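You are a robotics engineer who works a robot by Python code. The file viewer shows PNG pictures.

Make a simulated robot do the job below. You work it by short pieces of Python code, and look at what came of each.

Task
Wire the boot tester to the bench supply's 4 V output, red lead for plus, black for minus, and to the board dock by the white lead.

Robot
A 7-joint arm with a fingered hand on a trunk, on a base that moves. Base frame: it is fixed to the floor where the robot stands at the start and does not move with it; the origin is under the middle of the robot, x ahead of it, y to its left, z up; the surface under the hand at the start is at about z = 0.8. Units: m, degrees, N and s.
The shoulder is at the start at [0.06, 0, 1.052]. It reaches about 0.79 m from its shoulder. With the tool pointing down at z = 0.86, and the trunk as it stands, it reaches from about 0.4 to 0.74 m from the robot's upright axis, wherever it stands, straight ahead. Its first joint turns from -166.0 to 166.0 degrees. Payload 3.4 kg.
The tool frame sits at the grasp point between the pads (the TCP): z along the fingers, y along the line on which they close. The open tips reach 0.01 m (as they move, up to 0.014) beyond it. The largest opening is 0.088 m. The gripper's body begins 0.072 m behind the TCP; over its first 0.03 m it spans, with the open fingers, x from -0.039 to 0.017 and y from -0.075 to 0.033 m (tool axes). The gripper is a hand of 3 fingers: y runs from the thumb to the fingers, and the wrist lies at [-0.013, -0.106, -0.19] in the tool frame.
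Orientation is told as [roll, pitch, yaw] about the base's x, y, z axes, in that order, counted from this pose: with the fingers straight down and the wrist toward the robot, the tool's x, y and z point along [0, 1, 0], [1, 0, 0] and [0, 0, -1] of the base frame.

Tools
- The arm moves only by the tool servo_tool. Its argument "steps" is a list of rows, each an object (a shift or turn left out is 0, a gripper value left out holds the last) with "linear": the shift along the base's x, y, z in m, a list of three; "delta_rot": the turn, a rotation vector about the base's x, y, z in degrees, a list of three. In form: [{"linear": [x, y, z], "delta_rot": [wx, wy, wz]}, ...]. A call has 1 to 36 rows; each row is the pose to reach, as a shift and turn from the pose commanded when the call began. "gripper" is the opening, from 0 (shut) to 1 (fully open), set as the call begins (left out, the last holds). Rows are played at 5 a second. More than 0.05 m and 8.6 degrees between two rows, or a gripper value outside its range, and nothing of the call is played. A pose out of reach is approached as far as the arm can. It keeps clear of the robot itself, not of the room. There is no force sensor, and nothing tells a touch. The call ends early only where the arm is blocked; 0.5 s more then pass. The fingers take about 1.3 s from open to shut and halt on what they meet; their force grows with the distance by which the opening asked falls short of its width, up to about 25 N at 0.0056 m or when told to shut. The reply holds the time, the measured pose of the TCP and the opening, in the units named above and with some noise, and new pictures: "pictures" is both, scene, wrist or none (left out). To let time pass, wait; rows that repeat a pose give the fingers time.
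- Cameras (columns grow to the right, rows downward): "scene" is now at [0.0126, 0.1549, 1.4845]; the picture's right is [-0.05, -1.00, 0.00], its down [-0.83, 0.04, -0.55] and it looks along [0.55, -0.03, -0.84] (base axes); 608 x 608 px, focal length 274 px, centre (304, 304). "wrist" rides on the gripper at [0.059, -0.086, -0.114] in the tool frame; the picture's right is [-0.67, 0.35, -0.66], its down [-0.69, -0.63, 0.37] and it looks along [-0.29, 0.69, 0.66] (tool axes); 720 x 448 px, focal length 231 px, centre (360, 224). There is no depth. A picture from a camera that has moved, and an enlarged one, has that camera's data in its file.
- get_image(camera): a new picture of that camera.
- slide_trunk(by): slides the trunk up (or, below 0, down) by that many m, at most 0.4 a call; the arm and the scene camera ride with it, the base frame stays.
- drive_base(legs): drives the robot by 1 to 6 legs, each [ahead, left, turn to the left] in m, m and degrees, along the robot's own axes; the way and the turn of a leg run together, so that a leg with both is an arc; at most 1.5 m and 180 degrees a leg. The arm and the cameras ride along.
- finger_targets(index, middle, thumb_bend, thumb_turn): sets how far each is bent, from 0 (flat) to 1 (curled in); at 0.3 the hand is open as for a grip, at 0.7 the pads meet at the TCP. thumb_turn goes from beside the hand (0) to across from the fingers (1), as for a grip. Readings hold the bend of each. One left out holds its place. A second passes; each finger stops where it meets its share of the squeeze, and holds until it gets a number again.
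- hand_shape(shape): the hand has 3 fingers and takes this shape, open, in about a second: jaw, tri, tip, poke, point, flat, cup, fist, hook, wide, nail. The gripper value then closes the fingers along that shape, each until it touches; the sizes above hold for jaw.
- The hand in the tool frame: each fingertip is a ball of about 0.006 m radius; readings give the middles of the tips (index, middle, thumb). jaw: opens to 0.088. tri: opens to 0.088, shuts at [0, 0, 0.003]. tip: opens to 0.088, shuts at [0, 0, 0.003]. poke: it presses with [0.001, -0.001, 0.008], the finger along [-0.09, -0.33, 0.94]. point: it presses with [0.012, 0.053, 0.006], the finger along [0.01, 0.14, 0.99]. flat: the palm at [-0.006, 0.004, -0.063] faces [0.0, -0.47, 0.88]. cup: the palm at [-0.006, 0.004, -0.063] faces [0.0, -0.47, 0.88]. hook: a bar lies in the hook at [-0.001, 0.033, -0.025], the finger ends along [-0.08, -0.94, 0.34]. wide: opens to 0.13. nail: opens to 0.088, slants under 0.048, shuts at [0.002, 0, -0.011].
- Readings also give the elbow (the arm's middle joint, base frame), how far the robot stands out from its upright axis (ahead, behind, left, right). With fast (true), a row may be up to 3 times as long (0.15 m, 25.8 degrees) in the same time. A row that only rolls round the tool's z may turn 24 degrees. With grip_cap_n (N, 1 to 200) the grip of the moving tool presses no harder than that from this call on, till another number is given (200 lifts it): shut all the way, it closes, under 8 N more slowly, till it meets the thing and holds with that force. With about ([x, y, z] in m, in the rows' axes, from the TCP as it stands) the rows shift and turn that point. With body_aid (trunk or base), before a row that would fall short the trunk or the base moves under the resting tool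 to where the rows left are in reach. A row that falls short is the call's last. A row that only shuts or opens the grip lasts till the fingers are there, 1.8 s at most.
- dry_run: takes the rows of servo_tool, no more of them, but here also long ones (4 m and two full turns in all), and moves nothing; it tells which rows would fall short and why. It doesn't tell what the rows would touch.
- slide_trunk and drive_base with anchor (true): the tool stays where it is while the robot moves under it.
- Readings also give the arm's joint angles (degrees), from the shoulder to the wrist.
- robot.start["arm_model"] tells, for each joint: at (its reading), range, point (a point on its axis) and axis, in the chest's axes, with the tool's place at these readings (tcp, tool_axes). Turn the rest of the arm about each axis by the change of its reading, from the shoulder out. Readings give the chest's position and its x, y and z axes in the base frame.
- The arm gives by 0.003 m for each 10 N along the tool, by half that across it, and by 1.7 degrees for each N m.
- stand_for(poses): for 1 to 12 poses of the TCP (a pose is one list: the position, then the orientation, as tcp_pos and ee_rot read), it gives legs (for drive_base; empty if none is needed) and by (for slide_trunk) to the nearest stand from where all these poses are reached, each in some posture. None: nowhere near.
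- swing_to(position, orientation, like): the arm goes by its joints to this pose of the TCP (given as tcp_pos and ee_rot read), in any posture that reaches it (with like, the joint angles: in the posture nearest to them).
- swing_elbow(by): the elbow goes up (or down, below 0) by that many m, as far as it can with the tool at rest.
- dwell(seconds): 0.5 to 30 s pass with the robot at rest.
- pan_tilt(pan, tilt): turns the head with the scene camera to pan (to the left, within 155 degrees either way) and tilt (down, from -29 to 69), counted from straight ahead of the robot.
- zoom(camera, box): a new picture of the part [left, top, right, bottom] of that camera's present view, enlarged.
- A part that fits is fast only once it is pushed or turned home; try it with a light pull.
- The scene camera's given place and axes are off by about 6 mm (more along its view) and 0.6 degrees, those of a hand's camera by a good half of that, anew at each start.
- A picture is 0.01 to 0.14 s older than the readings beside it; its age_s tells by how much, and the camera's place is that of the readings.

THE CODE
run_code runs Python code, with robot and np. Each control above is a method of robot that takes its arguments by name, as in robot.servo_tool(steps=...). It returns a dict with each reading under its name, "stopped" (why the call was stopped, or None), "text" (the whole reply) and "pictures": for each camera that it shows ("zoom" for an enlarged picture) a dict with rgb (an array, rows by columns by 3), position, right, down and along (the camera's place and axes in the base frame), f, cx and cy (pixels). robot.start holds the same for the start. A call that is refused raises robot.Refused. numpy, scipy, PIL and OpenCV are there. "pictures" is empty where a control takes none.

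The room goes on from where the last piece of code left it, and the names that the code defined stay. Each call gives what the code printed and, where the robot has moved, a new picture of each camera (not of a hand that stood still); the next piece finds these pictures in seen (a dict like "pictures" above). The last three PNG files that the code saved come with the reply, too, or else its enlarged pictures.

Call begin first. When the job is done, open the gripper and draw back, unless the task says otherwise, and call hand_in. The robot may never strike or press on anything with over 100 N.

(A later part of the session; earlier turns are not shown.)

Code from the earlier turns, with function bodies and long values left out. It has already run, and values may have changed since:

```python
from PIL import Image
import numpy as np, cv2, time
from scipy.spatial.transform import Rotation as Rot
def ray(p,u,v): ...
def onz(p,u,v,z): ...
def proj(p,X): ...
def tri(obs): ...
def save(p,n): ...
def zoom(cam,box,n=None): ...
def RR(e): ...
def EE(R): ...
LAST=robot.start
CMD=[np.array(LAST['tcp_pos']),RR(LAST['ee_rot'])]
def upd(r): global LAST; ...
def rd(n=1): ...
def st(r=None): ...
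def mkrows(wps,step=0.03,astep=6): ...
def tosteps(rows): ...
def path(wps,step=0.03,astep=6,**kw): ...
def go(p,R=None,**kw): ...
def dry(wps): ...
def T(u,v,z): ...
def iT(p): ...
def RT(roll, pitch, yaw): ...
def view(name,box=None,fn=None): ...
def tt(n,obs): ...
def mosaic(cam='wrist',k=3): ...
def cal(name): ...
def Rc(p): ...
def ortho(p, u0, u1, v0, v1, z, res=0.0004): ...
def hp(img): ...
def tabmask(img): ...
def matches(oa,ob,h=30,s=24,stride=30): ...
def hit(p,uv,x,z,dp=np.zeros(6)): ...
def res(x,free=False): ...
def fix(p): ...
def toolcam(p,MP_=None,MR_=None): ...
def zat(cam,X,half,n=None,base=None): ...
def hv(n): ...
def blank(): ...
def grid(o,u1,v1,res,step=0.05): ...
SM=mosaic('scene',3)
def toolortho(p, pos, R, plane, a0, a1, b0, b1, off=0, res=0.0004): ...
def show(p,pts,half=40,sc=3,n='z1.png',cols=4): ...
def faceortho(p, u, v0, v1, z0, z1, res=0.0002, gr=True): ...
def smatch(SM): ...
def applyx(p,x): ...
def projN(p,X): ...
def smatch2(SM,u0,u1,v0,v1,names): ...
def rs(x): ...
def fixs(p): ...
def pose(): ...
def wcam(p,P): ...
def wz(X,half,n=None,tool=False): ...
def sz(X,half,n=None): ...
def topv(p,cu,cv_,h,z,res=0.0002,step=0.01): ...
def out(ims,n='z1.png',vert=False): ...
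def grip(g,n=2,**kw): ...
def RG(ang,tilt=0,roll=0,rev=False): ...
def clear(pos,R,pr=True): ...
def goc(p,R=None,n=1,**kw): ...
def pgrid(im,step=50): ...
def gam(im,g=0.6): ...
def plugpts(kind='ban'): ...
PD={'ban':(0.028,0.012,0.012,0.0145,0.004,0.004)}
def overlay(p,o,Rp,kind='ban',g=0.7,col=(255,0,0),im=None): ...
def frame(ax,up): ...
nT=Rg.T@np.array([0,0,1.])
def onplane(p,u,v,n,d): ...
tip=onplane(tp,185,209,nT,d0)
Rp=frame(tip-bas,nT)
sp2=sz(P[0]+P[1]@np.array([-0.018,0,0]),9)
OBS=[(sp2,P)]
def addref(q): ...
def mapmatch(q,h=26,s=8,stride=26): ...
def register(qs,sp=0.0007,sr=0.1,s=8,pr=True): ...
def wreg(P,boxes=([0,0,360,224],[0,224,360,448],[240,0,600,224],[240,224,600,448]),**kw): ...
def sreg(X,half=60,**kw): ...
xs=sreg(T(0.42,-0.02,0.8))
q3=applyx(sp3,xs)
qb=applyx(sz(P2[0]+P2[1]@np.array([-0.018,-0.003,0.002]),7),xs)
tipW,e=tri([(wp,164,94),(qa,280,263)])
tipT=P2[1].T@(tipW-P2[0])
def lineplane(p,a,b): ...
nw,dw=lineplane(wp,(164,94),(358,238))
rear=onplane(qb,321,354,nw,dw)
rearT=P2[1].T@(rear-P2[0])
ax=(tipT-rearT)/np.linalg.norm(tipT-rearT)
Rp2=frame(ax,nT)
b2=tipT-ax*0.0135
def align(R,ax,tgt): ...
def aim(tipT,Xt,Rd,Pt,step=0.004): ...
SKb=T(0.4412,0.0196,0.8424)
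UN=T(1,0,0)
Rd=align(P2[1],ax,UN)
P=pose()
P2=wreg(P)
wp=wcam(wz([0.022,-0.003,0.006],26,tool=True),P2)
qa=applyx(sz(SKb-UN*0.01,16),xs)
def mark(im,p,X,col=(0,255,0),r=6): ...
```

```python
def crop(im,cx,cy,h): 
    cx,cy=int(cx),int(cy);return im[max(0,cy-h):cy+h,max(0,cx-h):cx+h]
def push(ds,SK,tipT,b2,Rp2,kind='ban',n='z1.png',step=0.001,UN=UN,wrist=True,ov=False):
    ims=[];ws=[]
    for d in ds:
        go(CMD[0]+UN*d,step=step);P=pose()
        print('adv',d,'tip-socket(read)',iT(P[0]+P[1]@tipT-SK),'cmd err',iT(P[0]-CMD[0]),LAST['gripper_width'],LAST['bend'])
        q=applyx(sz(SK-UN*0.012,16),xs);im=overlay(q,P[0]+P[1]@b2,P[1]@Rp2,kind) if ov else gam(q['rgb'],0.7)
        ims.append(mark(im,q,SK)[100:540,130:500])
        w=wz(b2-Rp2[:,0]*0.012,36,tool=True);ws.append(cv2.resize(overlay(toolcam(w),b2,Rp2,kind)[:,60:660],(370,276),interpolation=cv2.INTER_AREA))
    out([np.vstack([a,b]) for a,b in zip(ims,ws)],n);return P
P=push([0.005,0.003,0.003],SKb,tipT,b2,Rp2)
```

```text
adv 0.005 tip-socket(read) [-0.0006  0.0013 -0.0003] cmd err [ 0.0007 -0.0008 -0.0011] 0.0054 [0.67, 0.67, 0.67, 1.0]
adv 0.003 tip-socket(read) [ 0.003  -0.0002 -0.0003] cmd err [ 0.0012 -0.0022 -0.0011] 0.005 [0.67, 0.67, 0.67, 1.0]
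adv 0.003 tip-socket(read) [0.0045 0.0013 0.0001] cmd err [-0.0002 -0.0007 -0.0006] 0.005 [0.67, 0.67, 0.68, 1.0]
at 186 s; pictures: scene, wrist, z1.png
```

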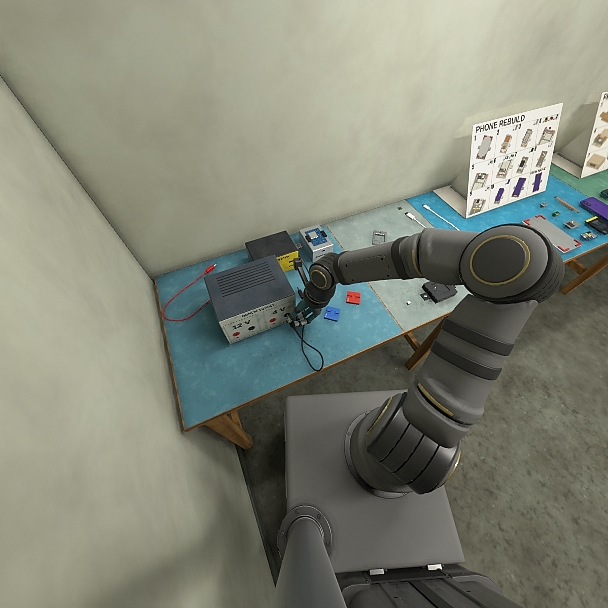

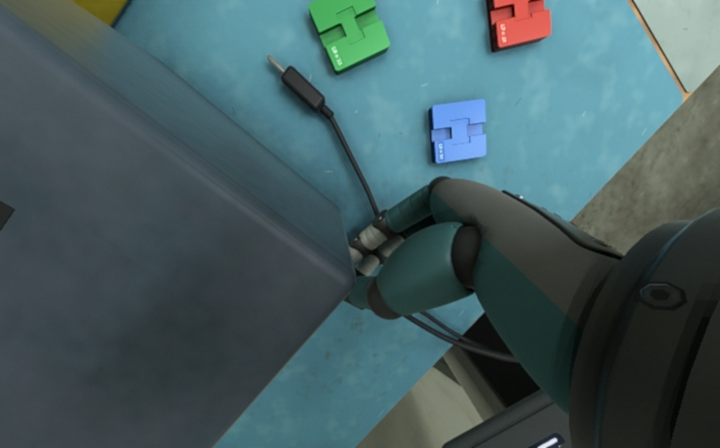

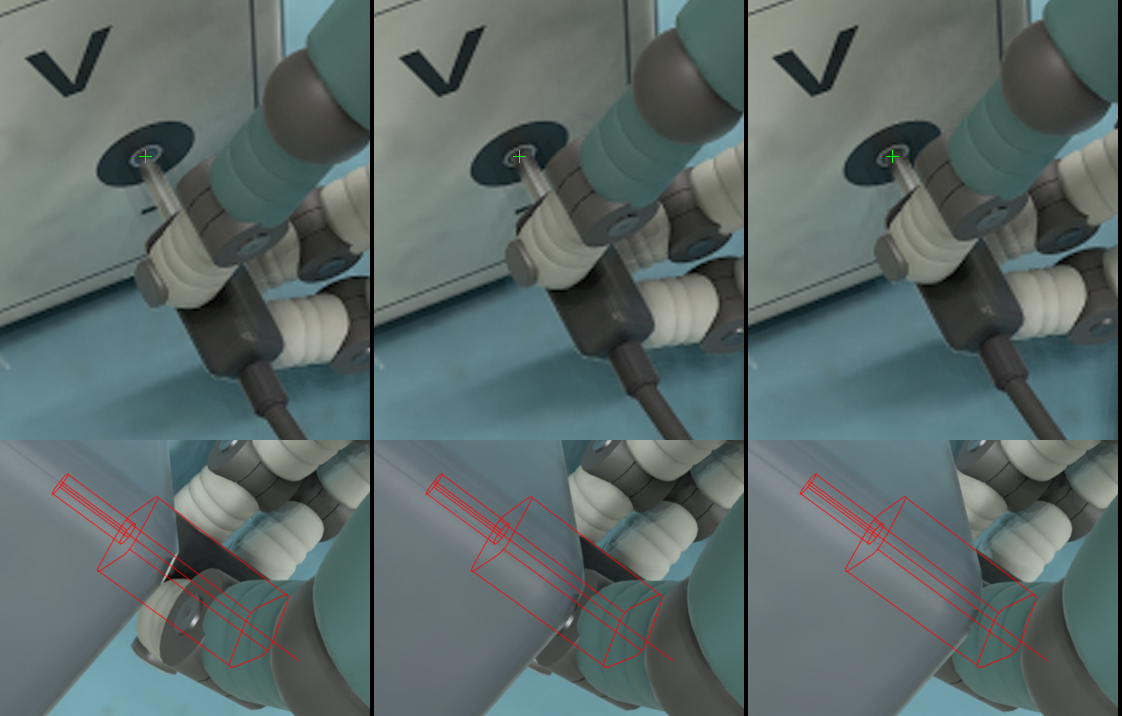

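```python
go(CMD[0]+T(0,0.0004,0.0002))
P=push([0.004,0.003,0.002],SKb,tipT,b2,Rp2)
```

```text
adv 0.004 tip-socket(read) [0.0078 0.0014 0.0006] cmd err [-0.0009 -0.001  -0.0003] 0.005 [0.67, 0.67, 0.68, 1.0]
adv 0.003 tip-socket(read) [ 0.0094  0.0015 -0.0007] cmd err [-0.0023 -0.0009 -0.0016] 0.0049 [0.67, 0.67, 0.68, 1.0]
adv 0.002 tip-socket(read) [0.0104 0.0014 0.0009] cmd err [-0.0033 -0.0011  0.0001] 0.0036 [0.66, 0.67, 0.69, 1.0]
at 191 s; pictures: scene, wrist, z1.png
```

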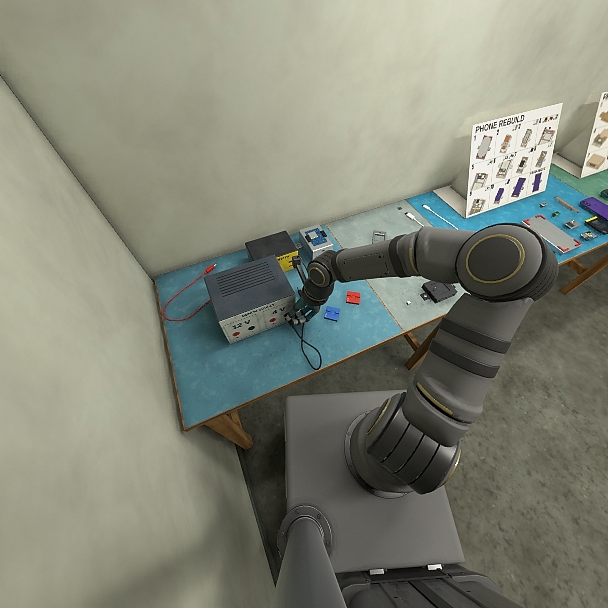

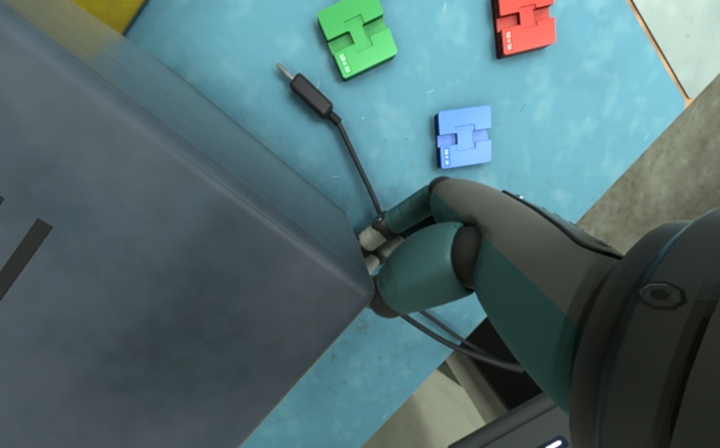

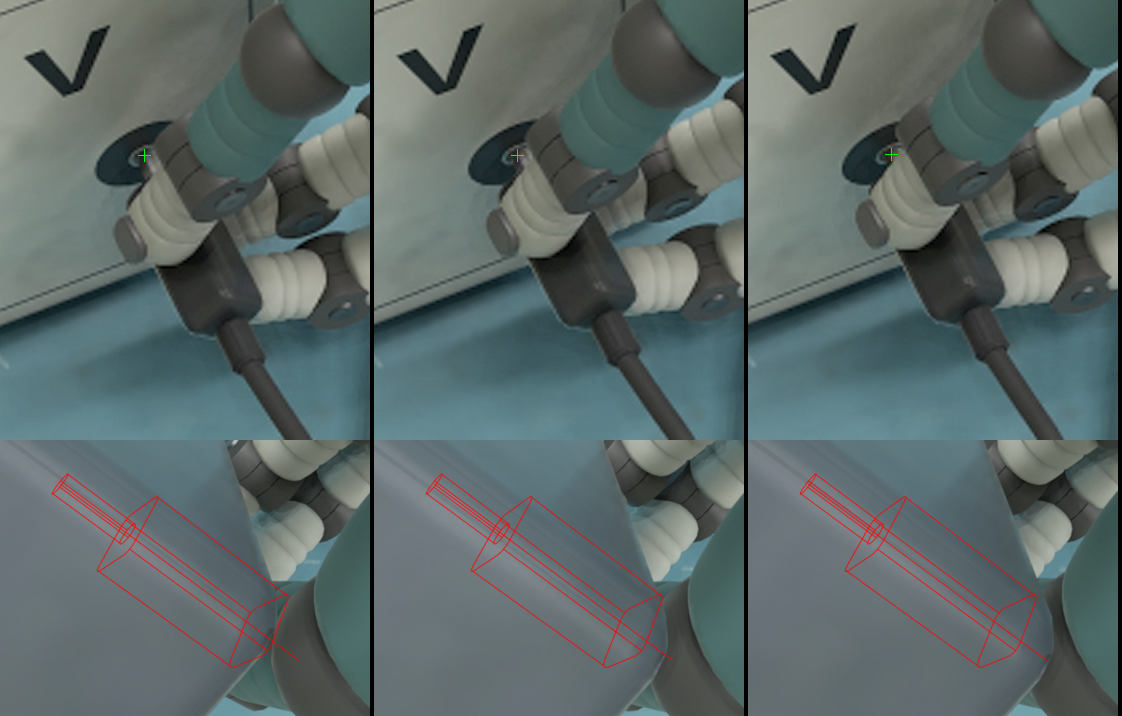

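```python
go(CMD[0]-UN*0.003,step=0.001);P=pose();print(iT(P[0]-CMD[0]))
grip(0.22,8);print(LAST['gripper_width'])
go(CMD[0]-UN*0.004+CMD[1]@np.array([0,0,-0.025]),step=0.005);P=pose()
q=applyx(sz(SKb-UN*0.012,16),xs)
def plugview(SK,depth,kind='ban',roll=0,half=16,g=0.6):
    q=applyx(sz(SK-UN*0.012,half),xs);Rw=frame(UN,np.array([0,0,1.]))@Rot.from_rotvec([np.radians(roll),0,0]).as_matrix()
    return [gam(q['rgb'],g),overlay(q,SK+UN*(depth-PD[kind][3]),Rw,kind,g=g)]
out(plugview(SKb,0.0135,roll=50))
```

```text
[-0.0008 -0.0015  0.0002]
0.0198
at 197 s; pictures: scene, wrist, z1.png
```

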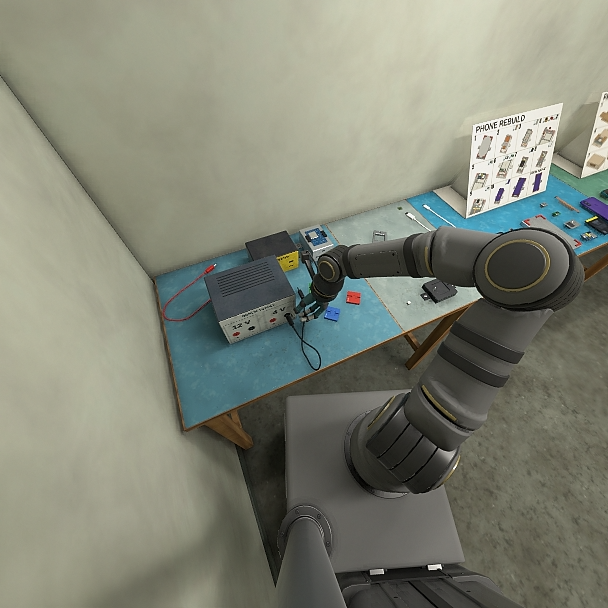

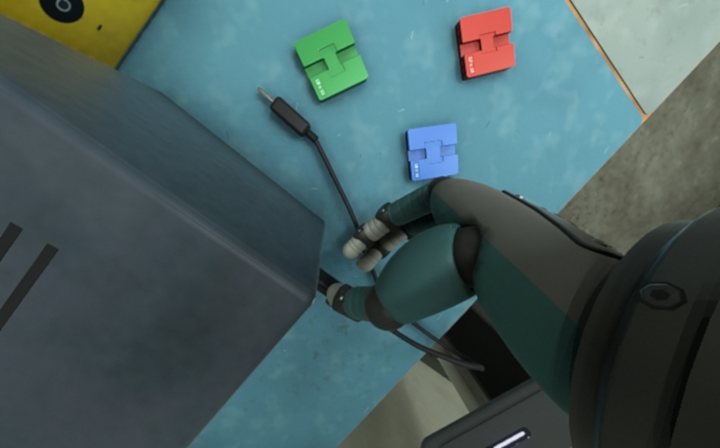

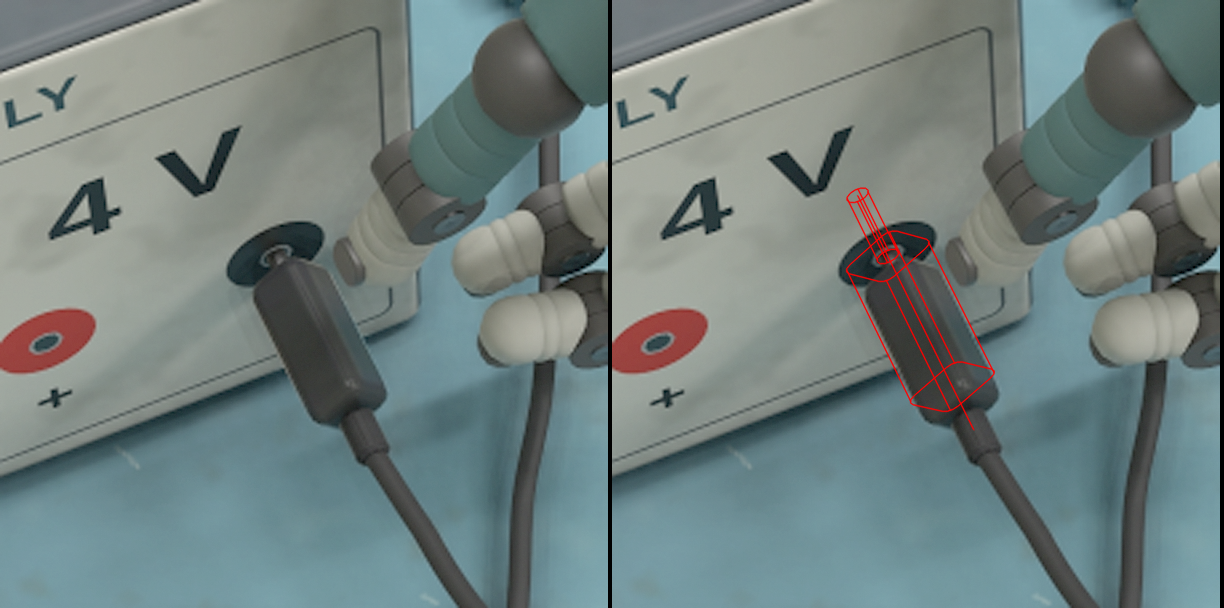

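```python
gT=np.array([-0.002,-0.0015,0.0035])
R=RG(0,22,50,True);Xg=SKb-UN*(0.004+0.0175)
print(clear(Xg-R@gT+UN*0.004,R))
P2=wreg(P)
aim(gT,Xg+R@np.array([0,0,-0.022]),R,P2);P=pose();P2=wreg(P)
aim(gT,Xg,R,P2);P=pose()
a=plugview(SKb,0.0135)[0]
grip(0.0,8,grip_cap_n=15);print(LAST['gripper_width'],LAST['bend'],LAST['fingertips'])
b=plugview(SKb,0.0135)[0]
out([a,b])
```

```text
{'supply': (0.005, 'idx')}
{'supply': (0.005, 'idx')}
register n 90 dp mm [-0.42 -1.09  0.37] dr [ 0.043 -0.034  0.04 ] res mm 0.061
register n 95 dp mm [-0.79 -0.32  0.03] dr [ 0.034 -0.    -0.013] res mm 0.061
0.0069 [0.68, 0.68, 0.65, 1.0] [[0.0042, 0.0081, 0.0028], [-0.0097, 0.008, 0.003], [0.0002, -0.0108, 0.0025]]
at 205 s; pictures: scene, wrist, z1.png
```

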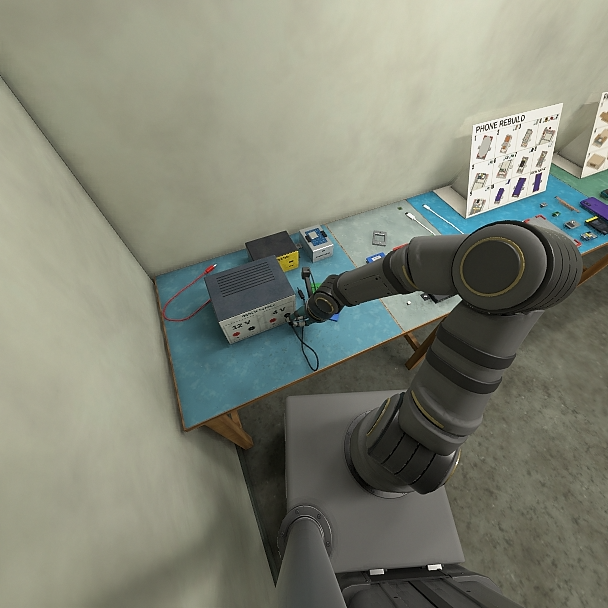

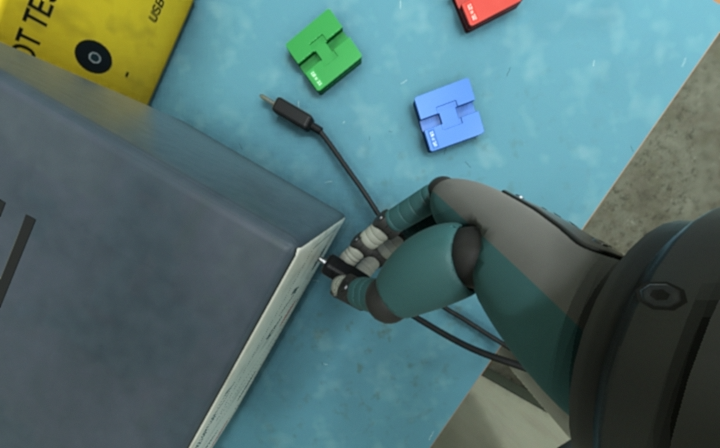

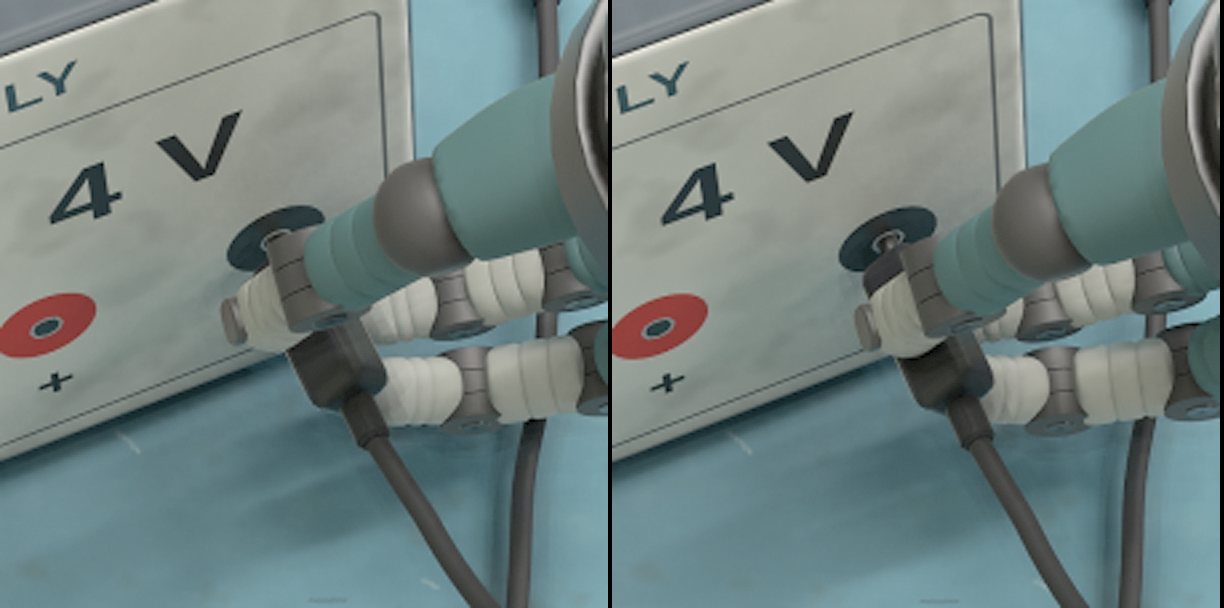

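```python
def push2(ds,SK,n='z1.png',step=0.001,half=20):
    ims=[]
    for d in ds:
        go(CMD[0]+UN*d,step=step);P=pose()
        print('adv',d,'cmd err',iT(P[0]-CMD[0]),LAST['gripper_width'],LAST['bend'])
        w=wz(SK-UN*0.004,half);q=applyx(sz(SK-UN*0.012,16),xs);c=proj(q,SK-UN*0.012)
        ims.append(np.vstack([gam(w['rgb'],0.6)[:,180:540],crop(mark(gam(q['rgb'],0.6),q,SK),c[0],c[1],180)]))
    out(ims,n);return P
P=push2([0.0015,0.0015,0.0015,0.0015],SKb)
```

```text
adv 0.0015 cmd err [-0.     -0.0005 -0.0005] 0.007 [0.68, 0.68, 0.65, 1.0]
adv 0.0015 cmd err [-0.0006 -0.0009 -0.0007] 0.007 [0.68, 0.68, 0.65, 1.0]
adv 0.0015 cmd err [-0.0027 -0.0012 -0.0006] 0.007 [0.68, 0.68, 0.65, 1.0]
adv 0.0015 cmd err [-0.0036 -0.0008 -0.0005] 0.007 [0.68, 0.68, 0.65, 1.0]
at 209 s; pictures: scene, wrist, z1.png
```

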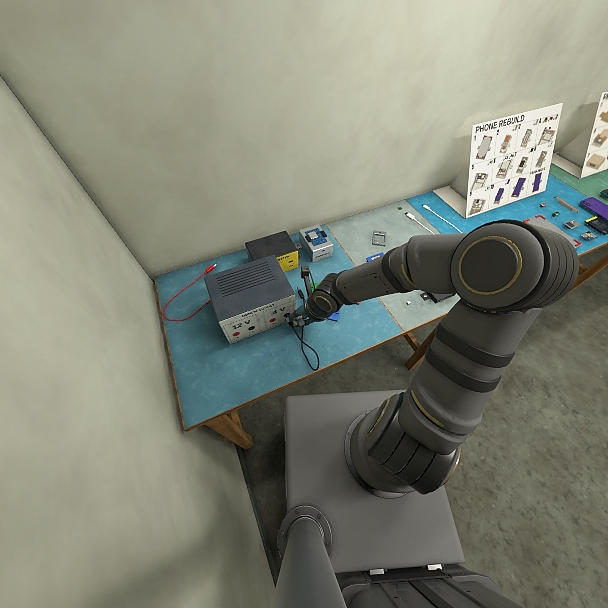

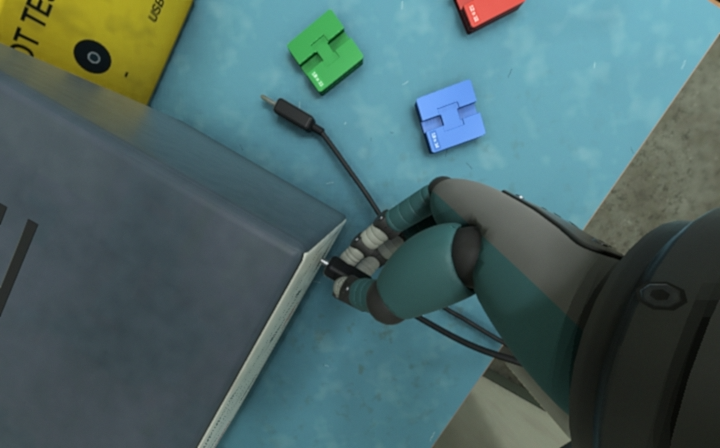

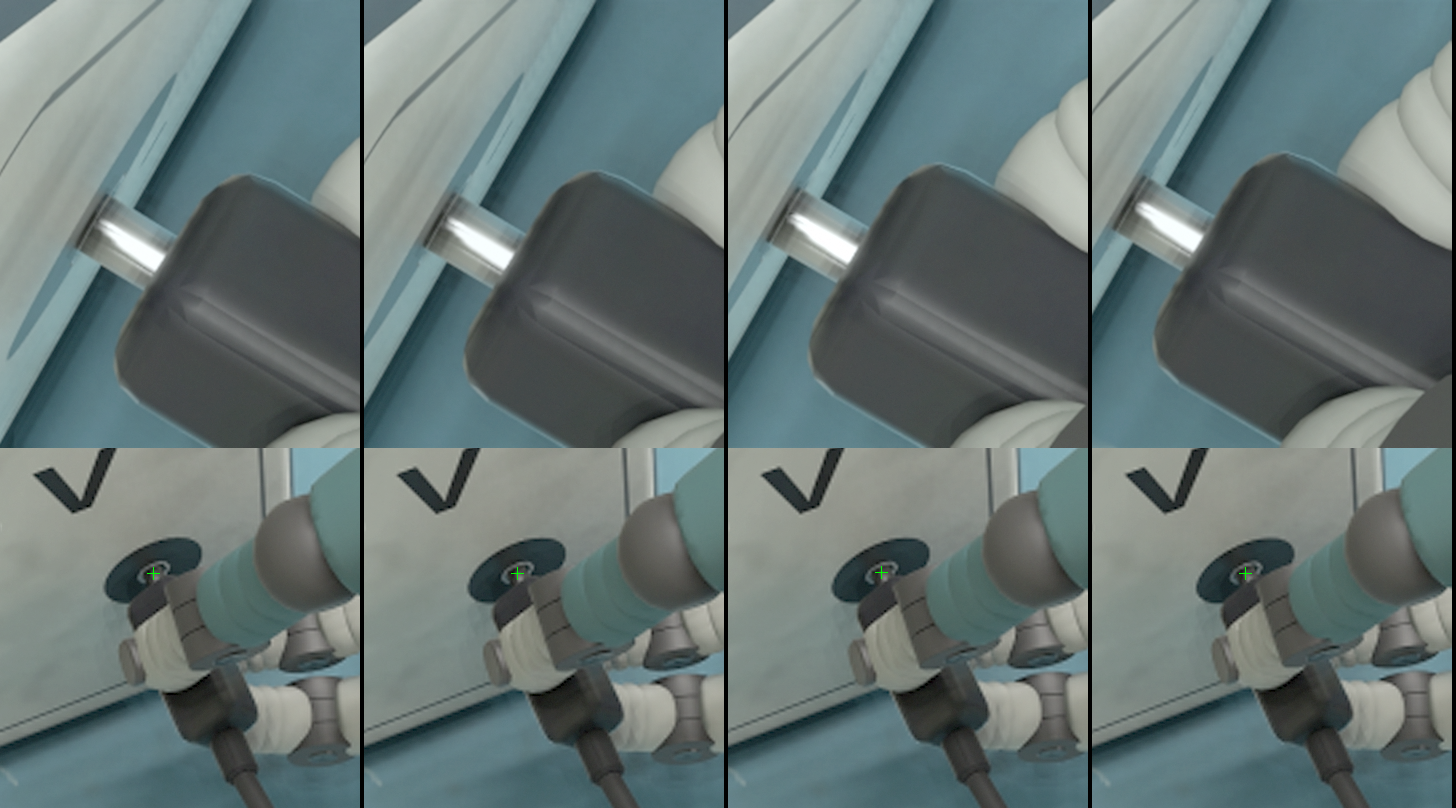

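```python
P=push2([-0.0045,-0.0015,-0.001,-0.001],SKb)
```

```text
adv -0.0045 cmd err [ 0.0008 -0.0017 -0.0007] 0.007 [0.68, 0.68, 0.65, 1.0]
adv -0.0015 cmd err [ 0.0012 -0.001  -0.0005] 0.007 [0.68, 0.68, 0.65, 1.0]
adv -0.001 cmd err [ 0.0022 -0.0008 -0.0002] 0.0059 [0.68, 0.68, 0.66, 1.0]
adv -0.001 cmd err [ 0.0026 -0.0015 -0.0005] 0.0057 [0.68, 0.68, 0.66, 1.0]
at 214 s; pictures: scene, wrist, z1.png
```

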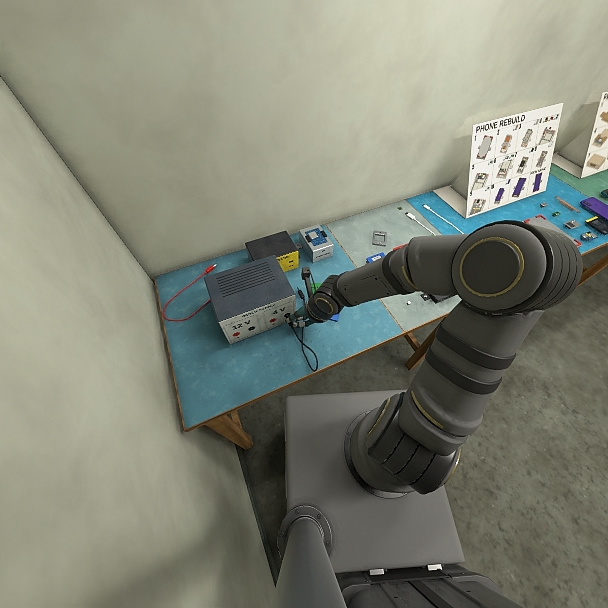

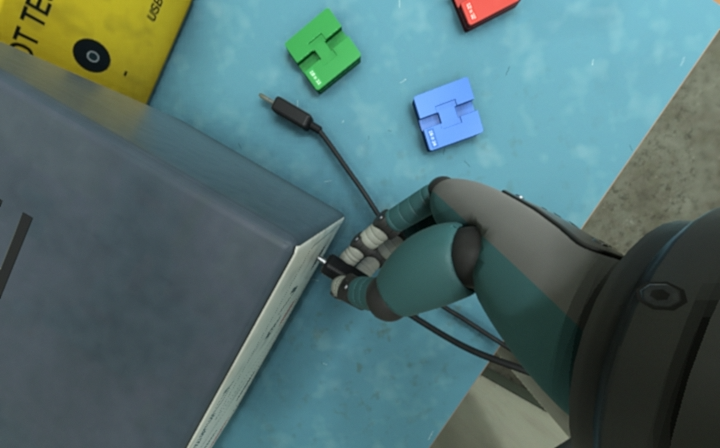

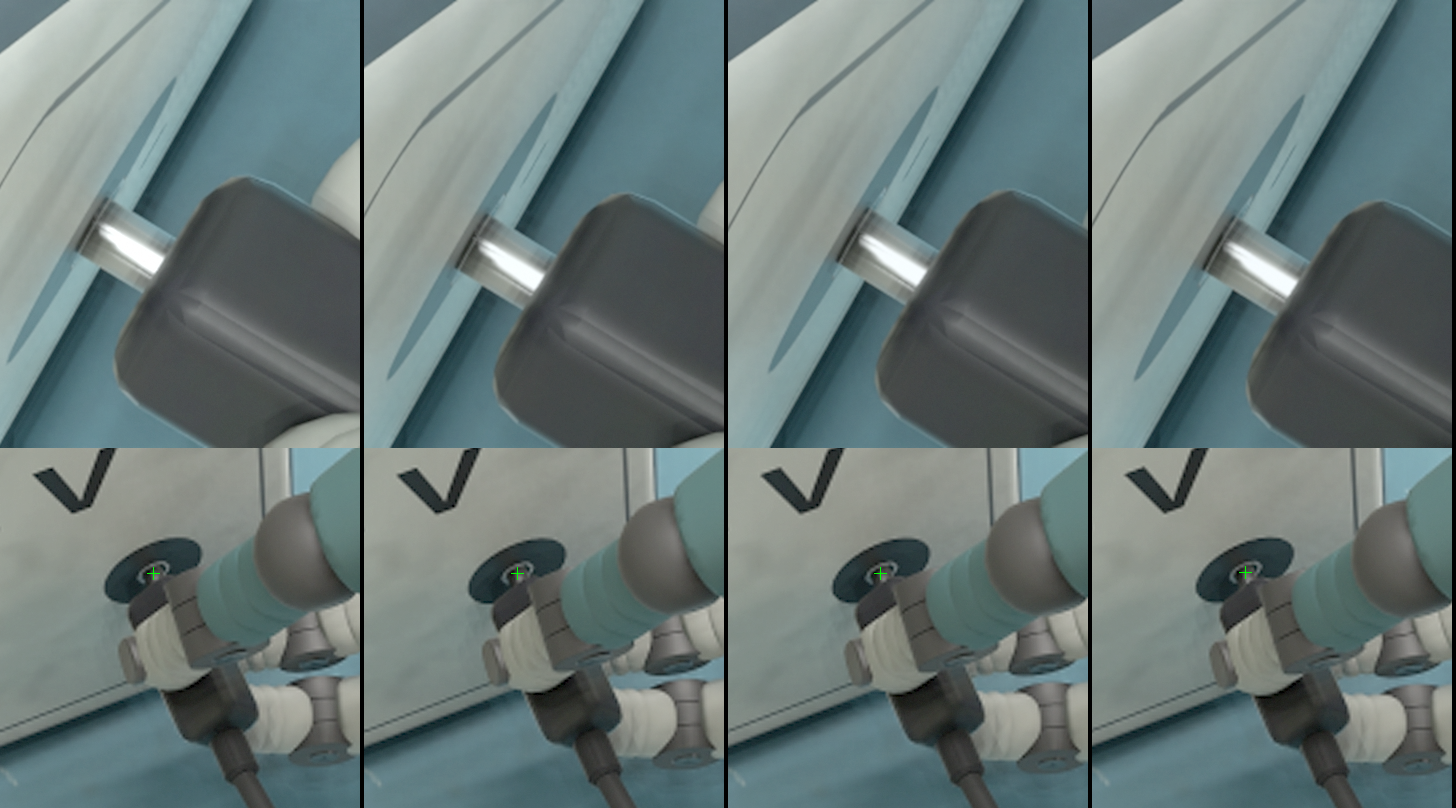

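```python
go(CMD[0]+UN*0.007,step=0.001);P=pose();print(iT(P[0]-CMD[0]))
go(CMD[0]-UN*0.0038,step=0.001);P=pose();print(iT(P[0]-CMD[0]))
grip(0.22,8)
go(CMD[0]+CMD[1]@np.array([0,0,-0.04]),step=0.006)
go(CMD[0]+T(-0.01,-0.01,0.07),step=0.015);st()
print(dry([(T(0.42,-0.08,1.02),RT(0,10,-30)),(T(0.45,-0.10,1.02),RT(0,10,30)),(T(0.47,-0.08,1.0),RT(0,0,90))]))
out(plugview(SKb,0.0095,roll=50))
```

```text
[-0.0036 -0.0009  0.0002]
[-0.0002 -0.0012 -0.0005]
t 224.1 tcp [0.377, 0.1237, 0.9396] rot [22.0, 49.9, -68.7] w 0.0171 q [87.2, 30.9, 102.7, 137.0, -29.6, 36.9, 118.9] elb [0.0978, -0.1247, 1.2795]
would fall short: row 3 (row 3: joint 6, 7 at its end (1 is at the shoulder); short by 0.007 m and 50.0 degrees; another posture of the arm reaches the last pose; with body_aid the robot looks for a place from which the rows are in reach)
fingertips at the last pose, as now bent (base frame): [[0.458, 0.108, 0.996], [0.472, 0.114, 0.997], [0.474, 0.081, 0.997]]
at 224 s; pictures: scene, wrist, z1.png
```

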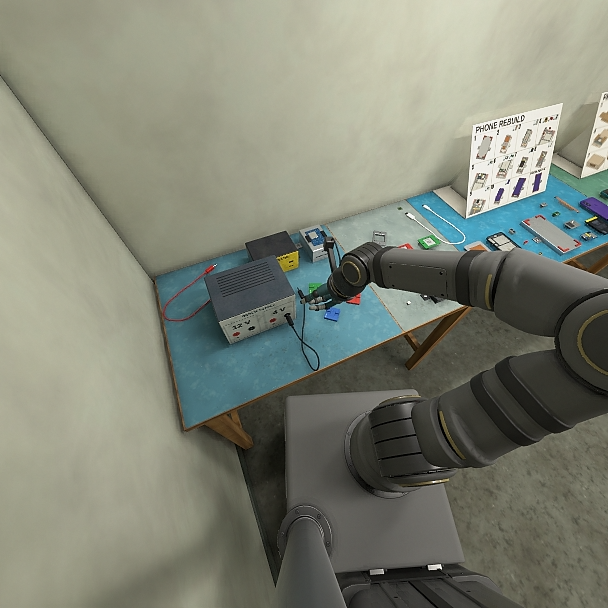

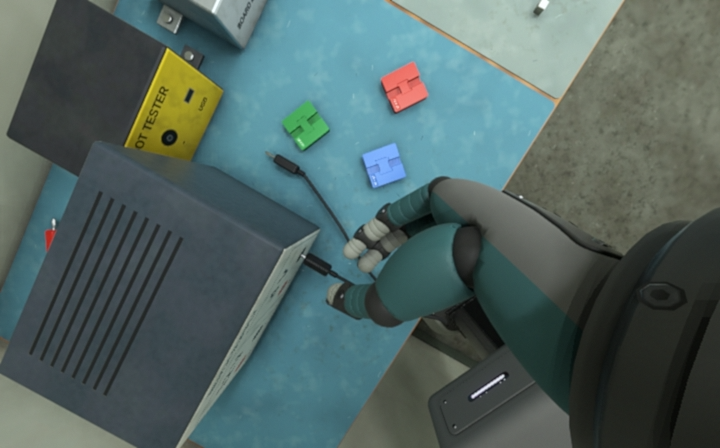

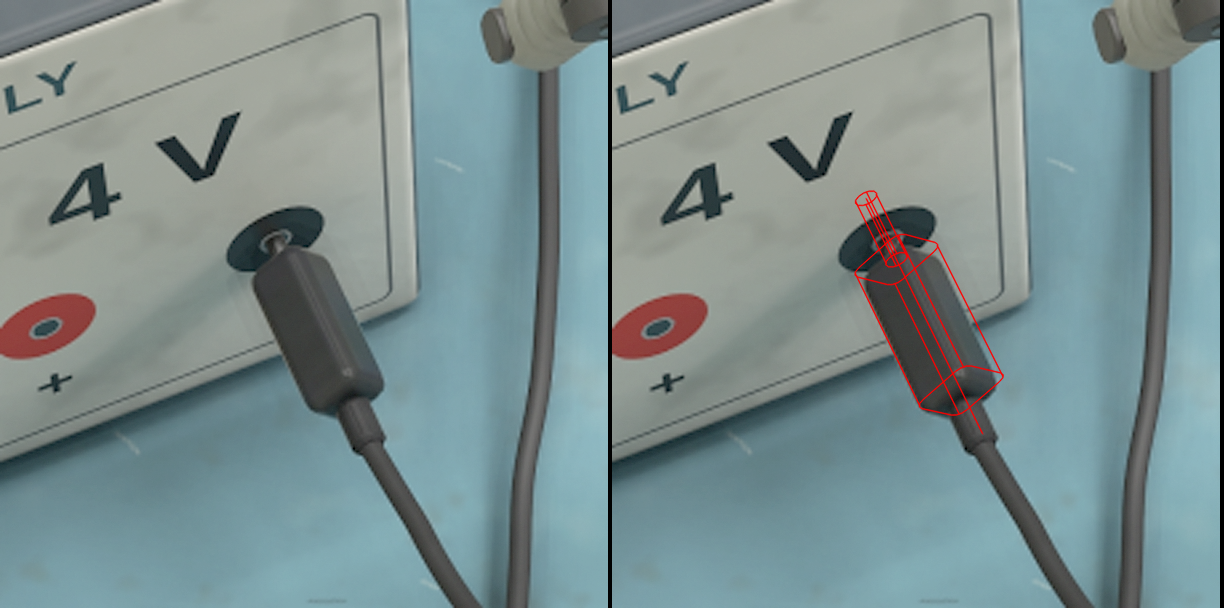

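```python
go(T(0.42,-0.12,1.08),RT(0,20,-50),step=0.025);st()
def swing(p,R,like):
    r=upd(robot.swing_to(position=[float(x) for x in p],orientation=[float(x) for x in EE(R)],like=like));CMD[0],CMD[1]=np.array(p,float),R.copy();st();return r
swing(T(0.45,-0.14,1.08),RT(0,10,20),[20,15,20,90,5,60,-40])
r=upd(robot.hand_shape(shape='fist'));print(r['bend'],r['fingertips'])
Rpush=RG(0,0,-25)
go(T(0.45,-0.10,1.0),Rpush);st();P=pose()
q=sz(P[0]+P[1]@np.array([0,0,-0.05]),45)
out([gam(q['rgb'],0.8),toolortho(q,P[0],P[1],'yz',-0.1,0.08,-0.16,0.03,off=0.01,res=0.0003)])
```

```text
t 226.9 tcp [0.4364, 0.0417, 1.0806] rot [0.0, 20.0, -28.5] w 0.0171 q [72.0, 31.5, 102.5, 100.1, -45.9, 80.1, 64.1] elb [0.1307, -0.1112, 1.2769]
t 229.3 tcp [0.469, 0.0333, 1.0793] rot [-0.1, 10.1, 41.3] w 0.0171 q [29.6, 4.8, 27.4, 96.3, 18.6, 60.7, -50.4] elb [0.1123, -0.0154, 1.31]
[0.97, 0.96, 0.87, 0.66] [[0.0042, -0.0058, -0.0459], [-0.0079, -0.0068, -0.0431], [0.0178, 0.0173, -0.0157]]
t 234.1 tcp [0.4543, 0.069, 0.9996] rot [0.1, -25.0, 111.1] w 0.0001 q [30.6, 41.3, 29.3, 78.7, 35.5, 94.5, -120.9] elb [0.2357, -0.0838, 1.2292]
at 235 s; pictures: scene, wrist, z1.png
```

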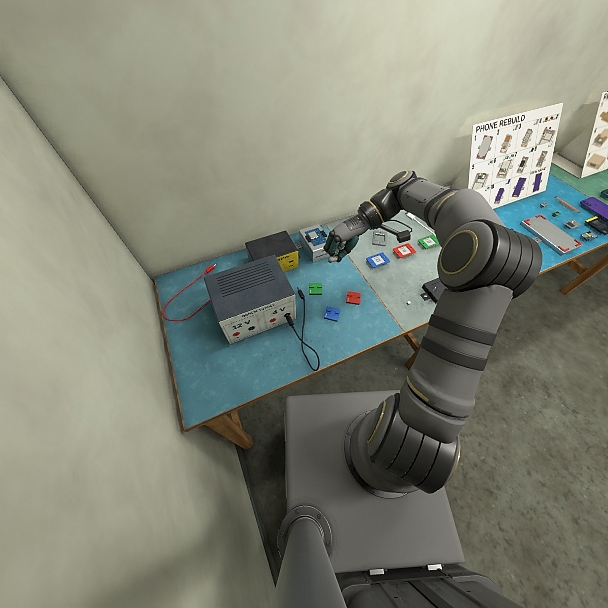

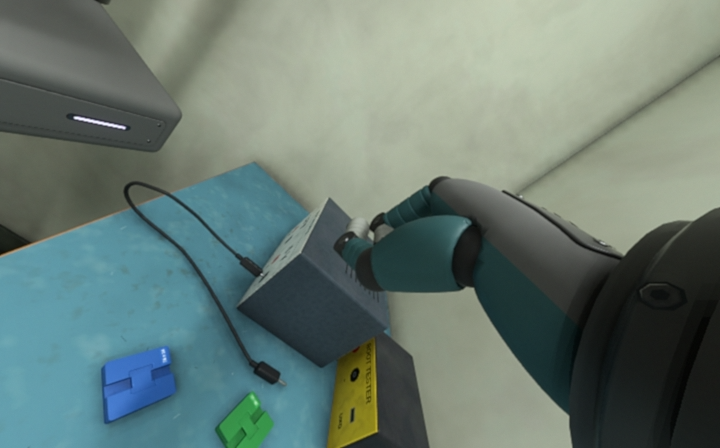

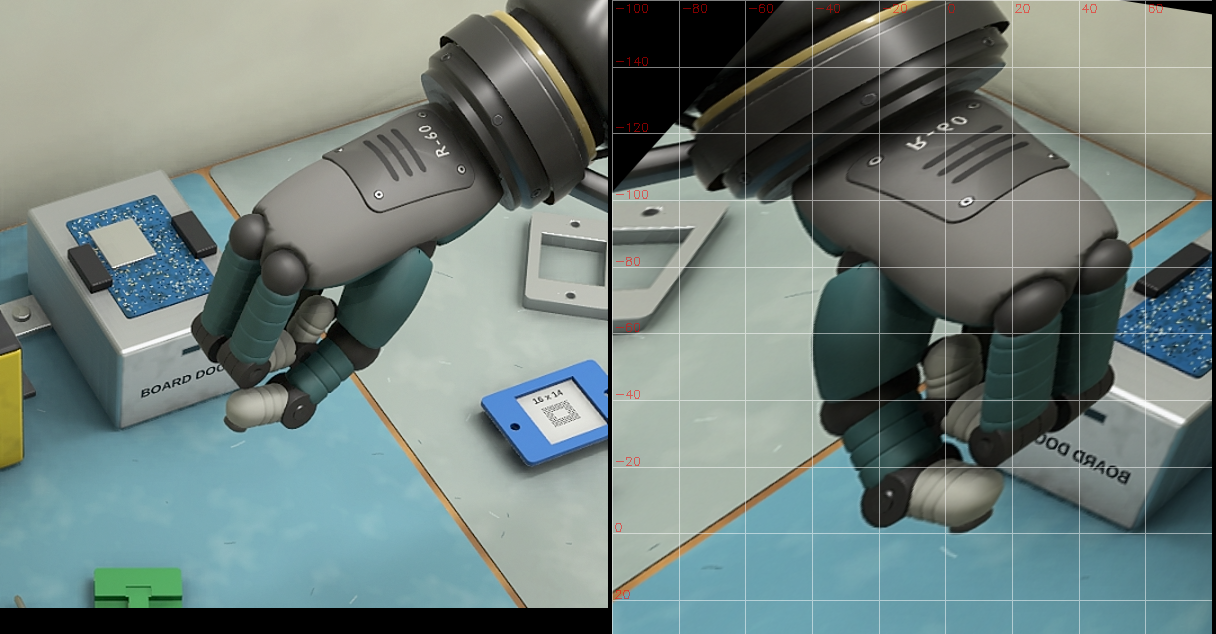

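```python
def supply_pose(q=None,show=None):
    """top face of the supply, from the head camera"""
    q=q or applyx(sz(T(0.5,0.11,0.9),55),xs)
    return q
Rpush=RG(0,0,-5)
go(T(0.512,-0.075,0.92),Rpush,step=0.02)
go(T(0.512,-0.055,0.815),step=0.01);P=pose();print(iT(P[0]-CMD[0]));st()
q0=supply_pose();ims=[topv(q0,0.51,0.10,0.13,0.9275,0.0005,0.02)]
for v in [-0.040,-0.036,-0.032,-0.028,-0.024]:
    go(T(0.512,v,0.815),step=0.002);P=pose();print(v,'err',iT(P[0]-CMD[0]),np.degrees(Rot.from_matrix(P[1]@CMD[1].T).as_rotvec()),LAST['bend'])
ims.append(topv(supply_pose(),0.51,0.10,0.13,0.9275,0.0005,0.02));out(ims)
```

```text
[-0.0002 -0.0004  0.0002]
t 239.5 tcp [0.4976, 0.1336, 0.8158] rot [0.1, -4.8, 111.6] w 0.0001 q [12.5, 58.7, 23.8, 74.1, 21.1, 65.8, -119.8] elb [0.2978, -0.0404, 1.1597]
-0.04 err [ 0.0001  0.0007 -0.0001] [-0.1529  0.0221  0.2332] [1.0, 1.0, 0.85, 0.84]
-0.036 err [ 0.0008  0.0002 -0.0005] [0.2371 0.1836 0.1086] [1.0, 1.0, 0.85, 0.84]
-0.032 err [ 0.     -0.0031 -0.001 ] [ 0.8214  0.3164 -0.0623] [1.0, 1.0, 0.85, 0.84]
-0.028 err [-0.0002 -0.0048 -0.0015] [ 1.3505  0.7174 -0.3665] [1.0, 1.0, 0.85, 0.84]
-0.024 err [-0.     -0.0083 -0.0014] [ 2.1549  0.7097 -0.8145] [1.0, 1.0, 0.85, 0.84]
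at 247 s; pictures: scene, wrist, z1.png
```

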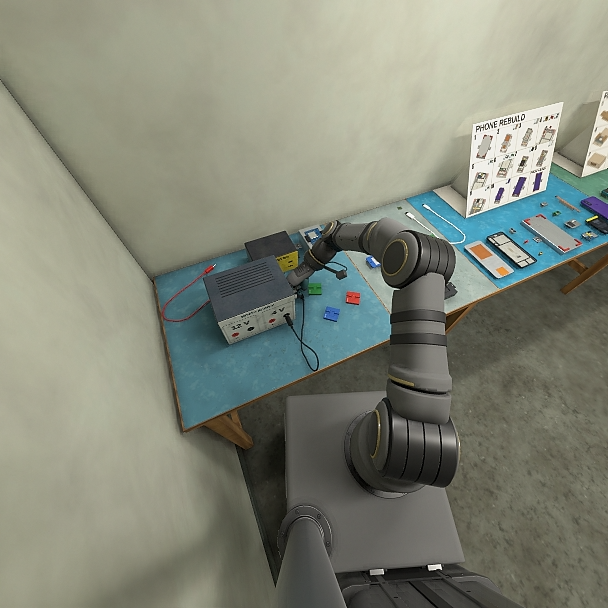

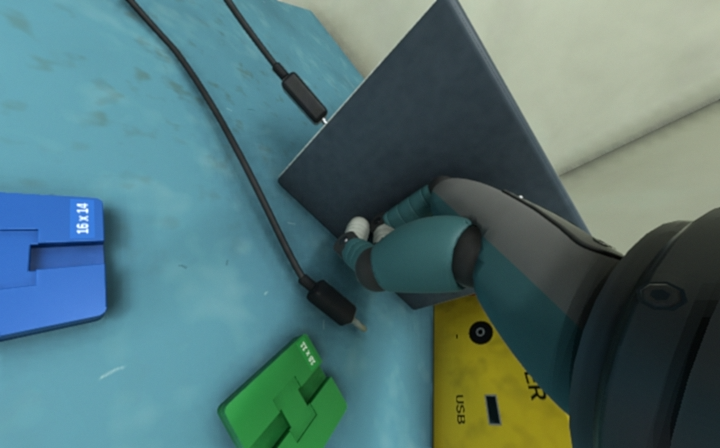

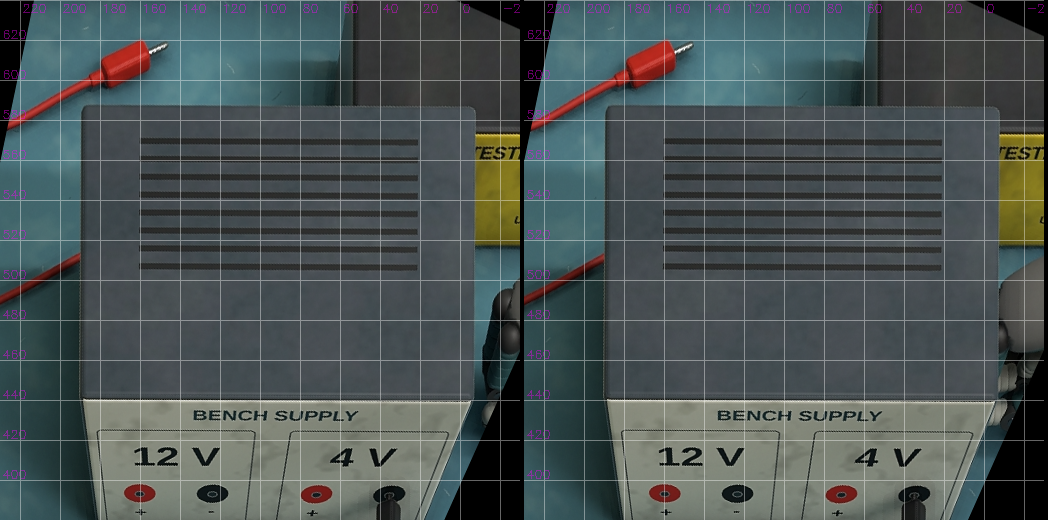

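```python
def suptop(q): return ortho(q,0.43,0.60,-0.02,0.21,0.9275,0.0002)[0].astype(np.float32).mean(2)
def shift(a,b,sl):
    crit=(cv2.TERM_CRITERIA_EPS|cv2.TERM_CRITERIA_COUNT,200,1e-7);M=np.eye(2,3,dtype=np.float32)
    cc,M=cv2.findTransformECC(a[sl].copy(),b[sl].copy(),M,cv2.MOTION_EUCLIDEAN,crit,None,5);return round(cc,3),'du',round(-M[1,2]*0.2,3),'dv',round(-M[0,2]*0.2,3),'rot',round(np.degrees(M[1,0]),3)
q1=supply_pose();sl=np.s_[100:560,150:1020]
print('loaded',shift(suptop(q0),suptop(q1),sl),LAST['chest position'],LAST['chest axes'],LAST['robot x, y, heading'])
go(T(0.512,-0.05,0.815),step=0.004);P=pose();print(iT(P[0]-CMD[0]),LAST['chest position'],LAST['chest axes'],LAST['robot x, y, heading'])
q2=supply_pose();print('unloaded',shift(suptop(q0),suptop(q2),sl));print('since start',shift(suptop(fixs(SM)),suptop(q2),sl))
w=wcam(zoom('wrist',[240,120,480,330],'z1.png'),P)
```

```text
loaded (0.995, 'du', np.float32(-0.117), 'dv', np.float32(0.124), 'rot', np.float32(-0.002)) [0.001, -0.0017, 1.0512] [[1.0, -0.0001, -0.0013], [0.0001, 1.0, 0.0019], [0.0013, -0.0019, 1.0]] [0.0014, 0.0009, -0.1]
[-0.0007  0.0006  0.0001] [-0.0008, -0.0004, 1.051] [[1.0, 0.0, -0.0001], [0.0, 1.0, -0.0005], [0.0001, 0.0005, 1.0]] [0.0014, 0.001, -0.1]
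unloaded (0.998, 'du', np.float32(-0.023), 'dv', np.float32(-0.014), 'rot', np.float32(-0.001))
since start (0.953, 'du', np.float32(0.107), 'dv', np.float32(-0.085), 'rot', np.float32(0.038))
at 250 s; pictures: scene, wrist, z1.png
```

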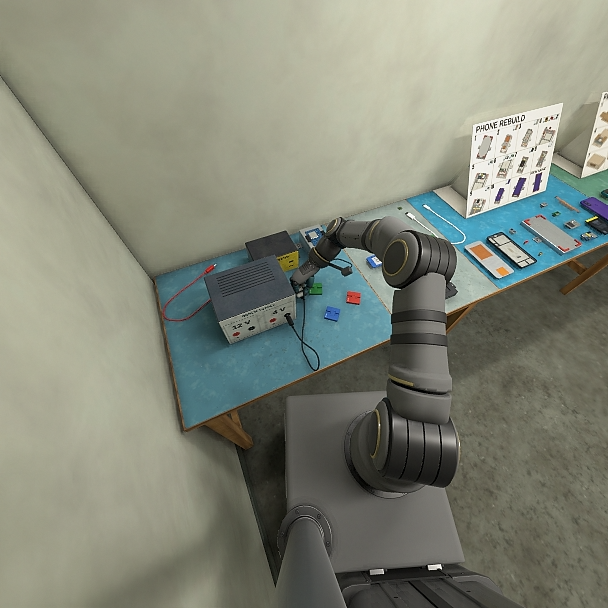

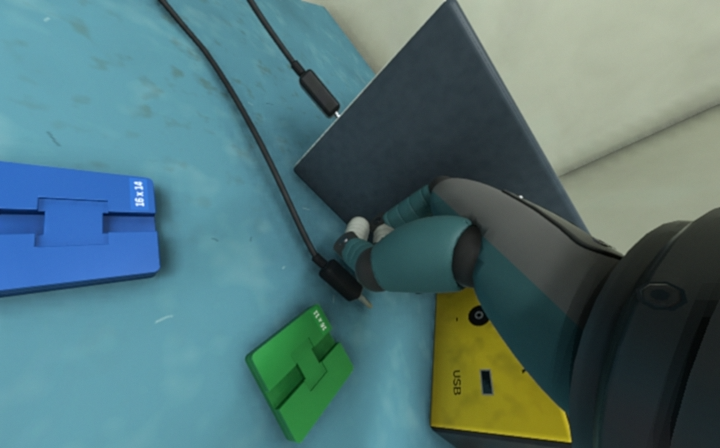

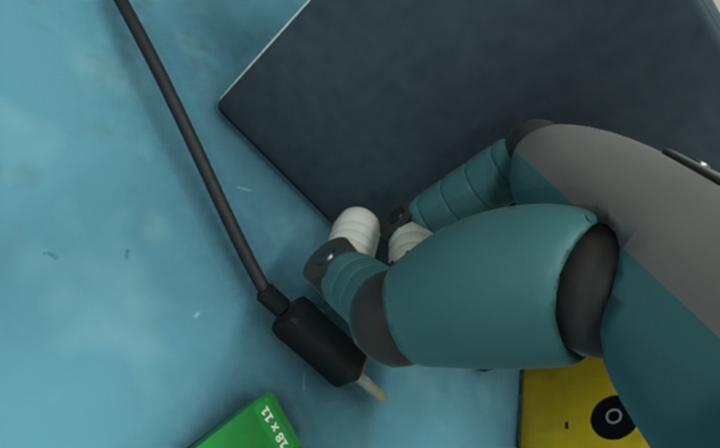

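```python
go(T(0.50,-0.07,0.90),step=0.015)
go(T(0.48,-0.06,1.02),RT(0,10,30),step=0.02)
R=RG(0,0,35,True)
print(dry([(T(0.52,0.0,1.02),RT(0,20,-30)),(T(0.59,0.06,0.99),R)]))
path([(T(0.52,0.0,1.02),RT(0,20,-30)),(T(0.59,0.06,0.99),R)],step=0.02);st();P=pose()
w=wcam(wz(T(0.60,0.09,0.84),130,'z1.png'),P)
```

```text
every row is in reach
fingertips at the last pose, as now bent (base frame): [[0.541, 0.249, 1.032], [0.529, 0.246, 1.034], [0.551, 0.256, 0.995]]
t 259.3 tcp [0.5283, 0.2714, 0.9892] rot [-0.1, 34.8, -68.7] w 0.0001 q [-26.6, 46.5, 2.7, 49.9, -4.1, 84.0, 97.6] elb [0.2488, 0.0962, 1.2058]
at 260 s; pictures: scene, wrist, z1.png
```

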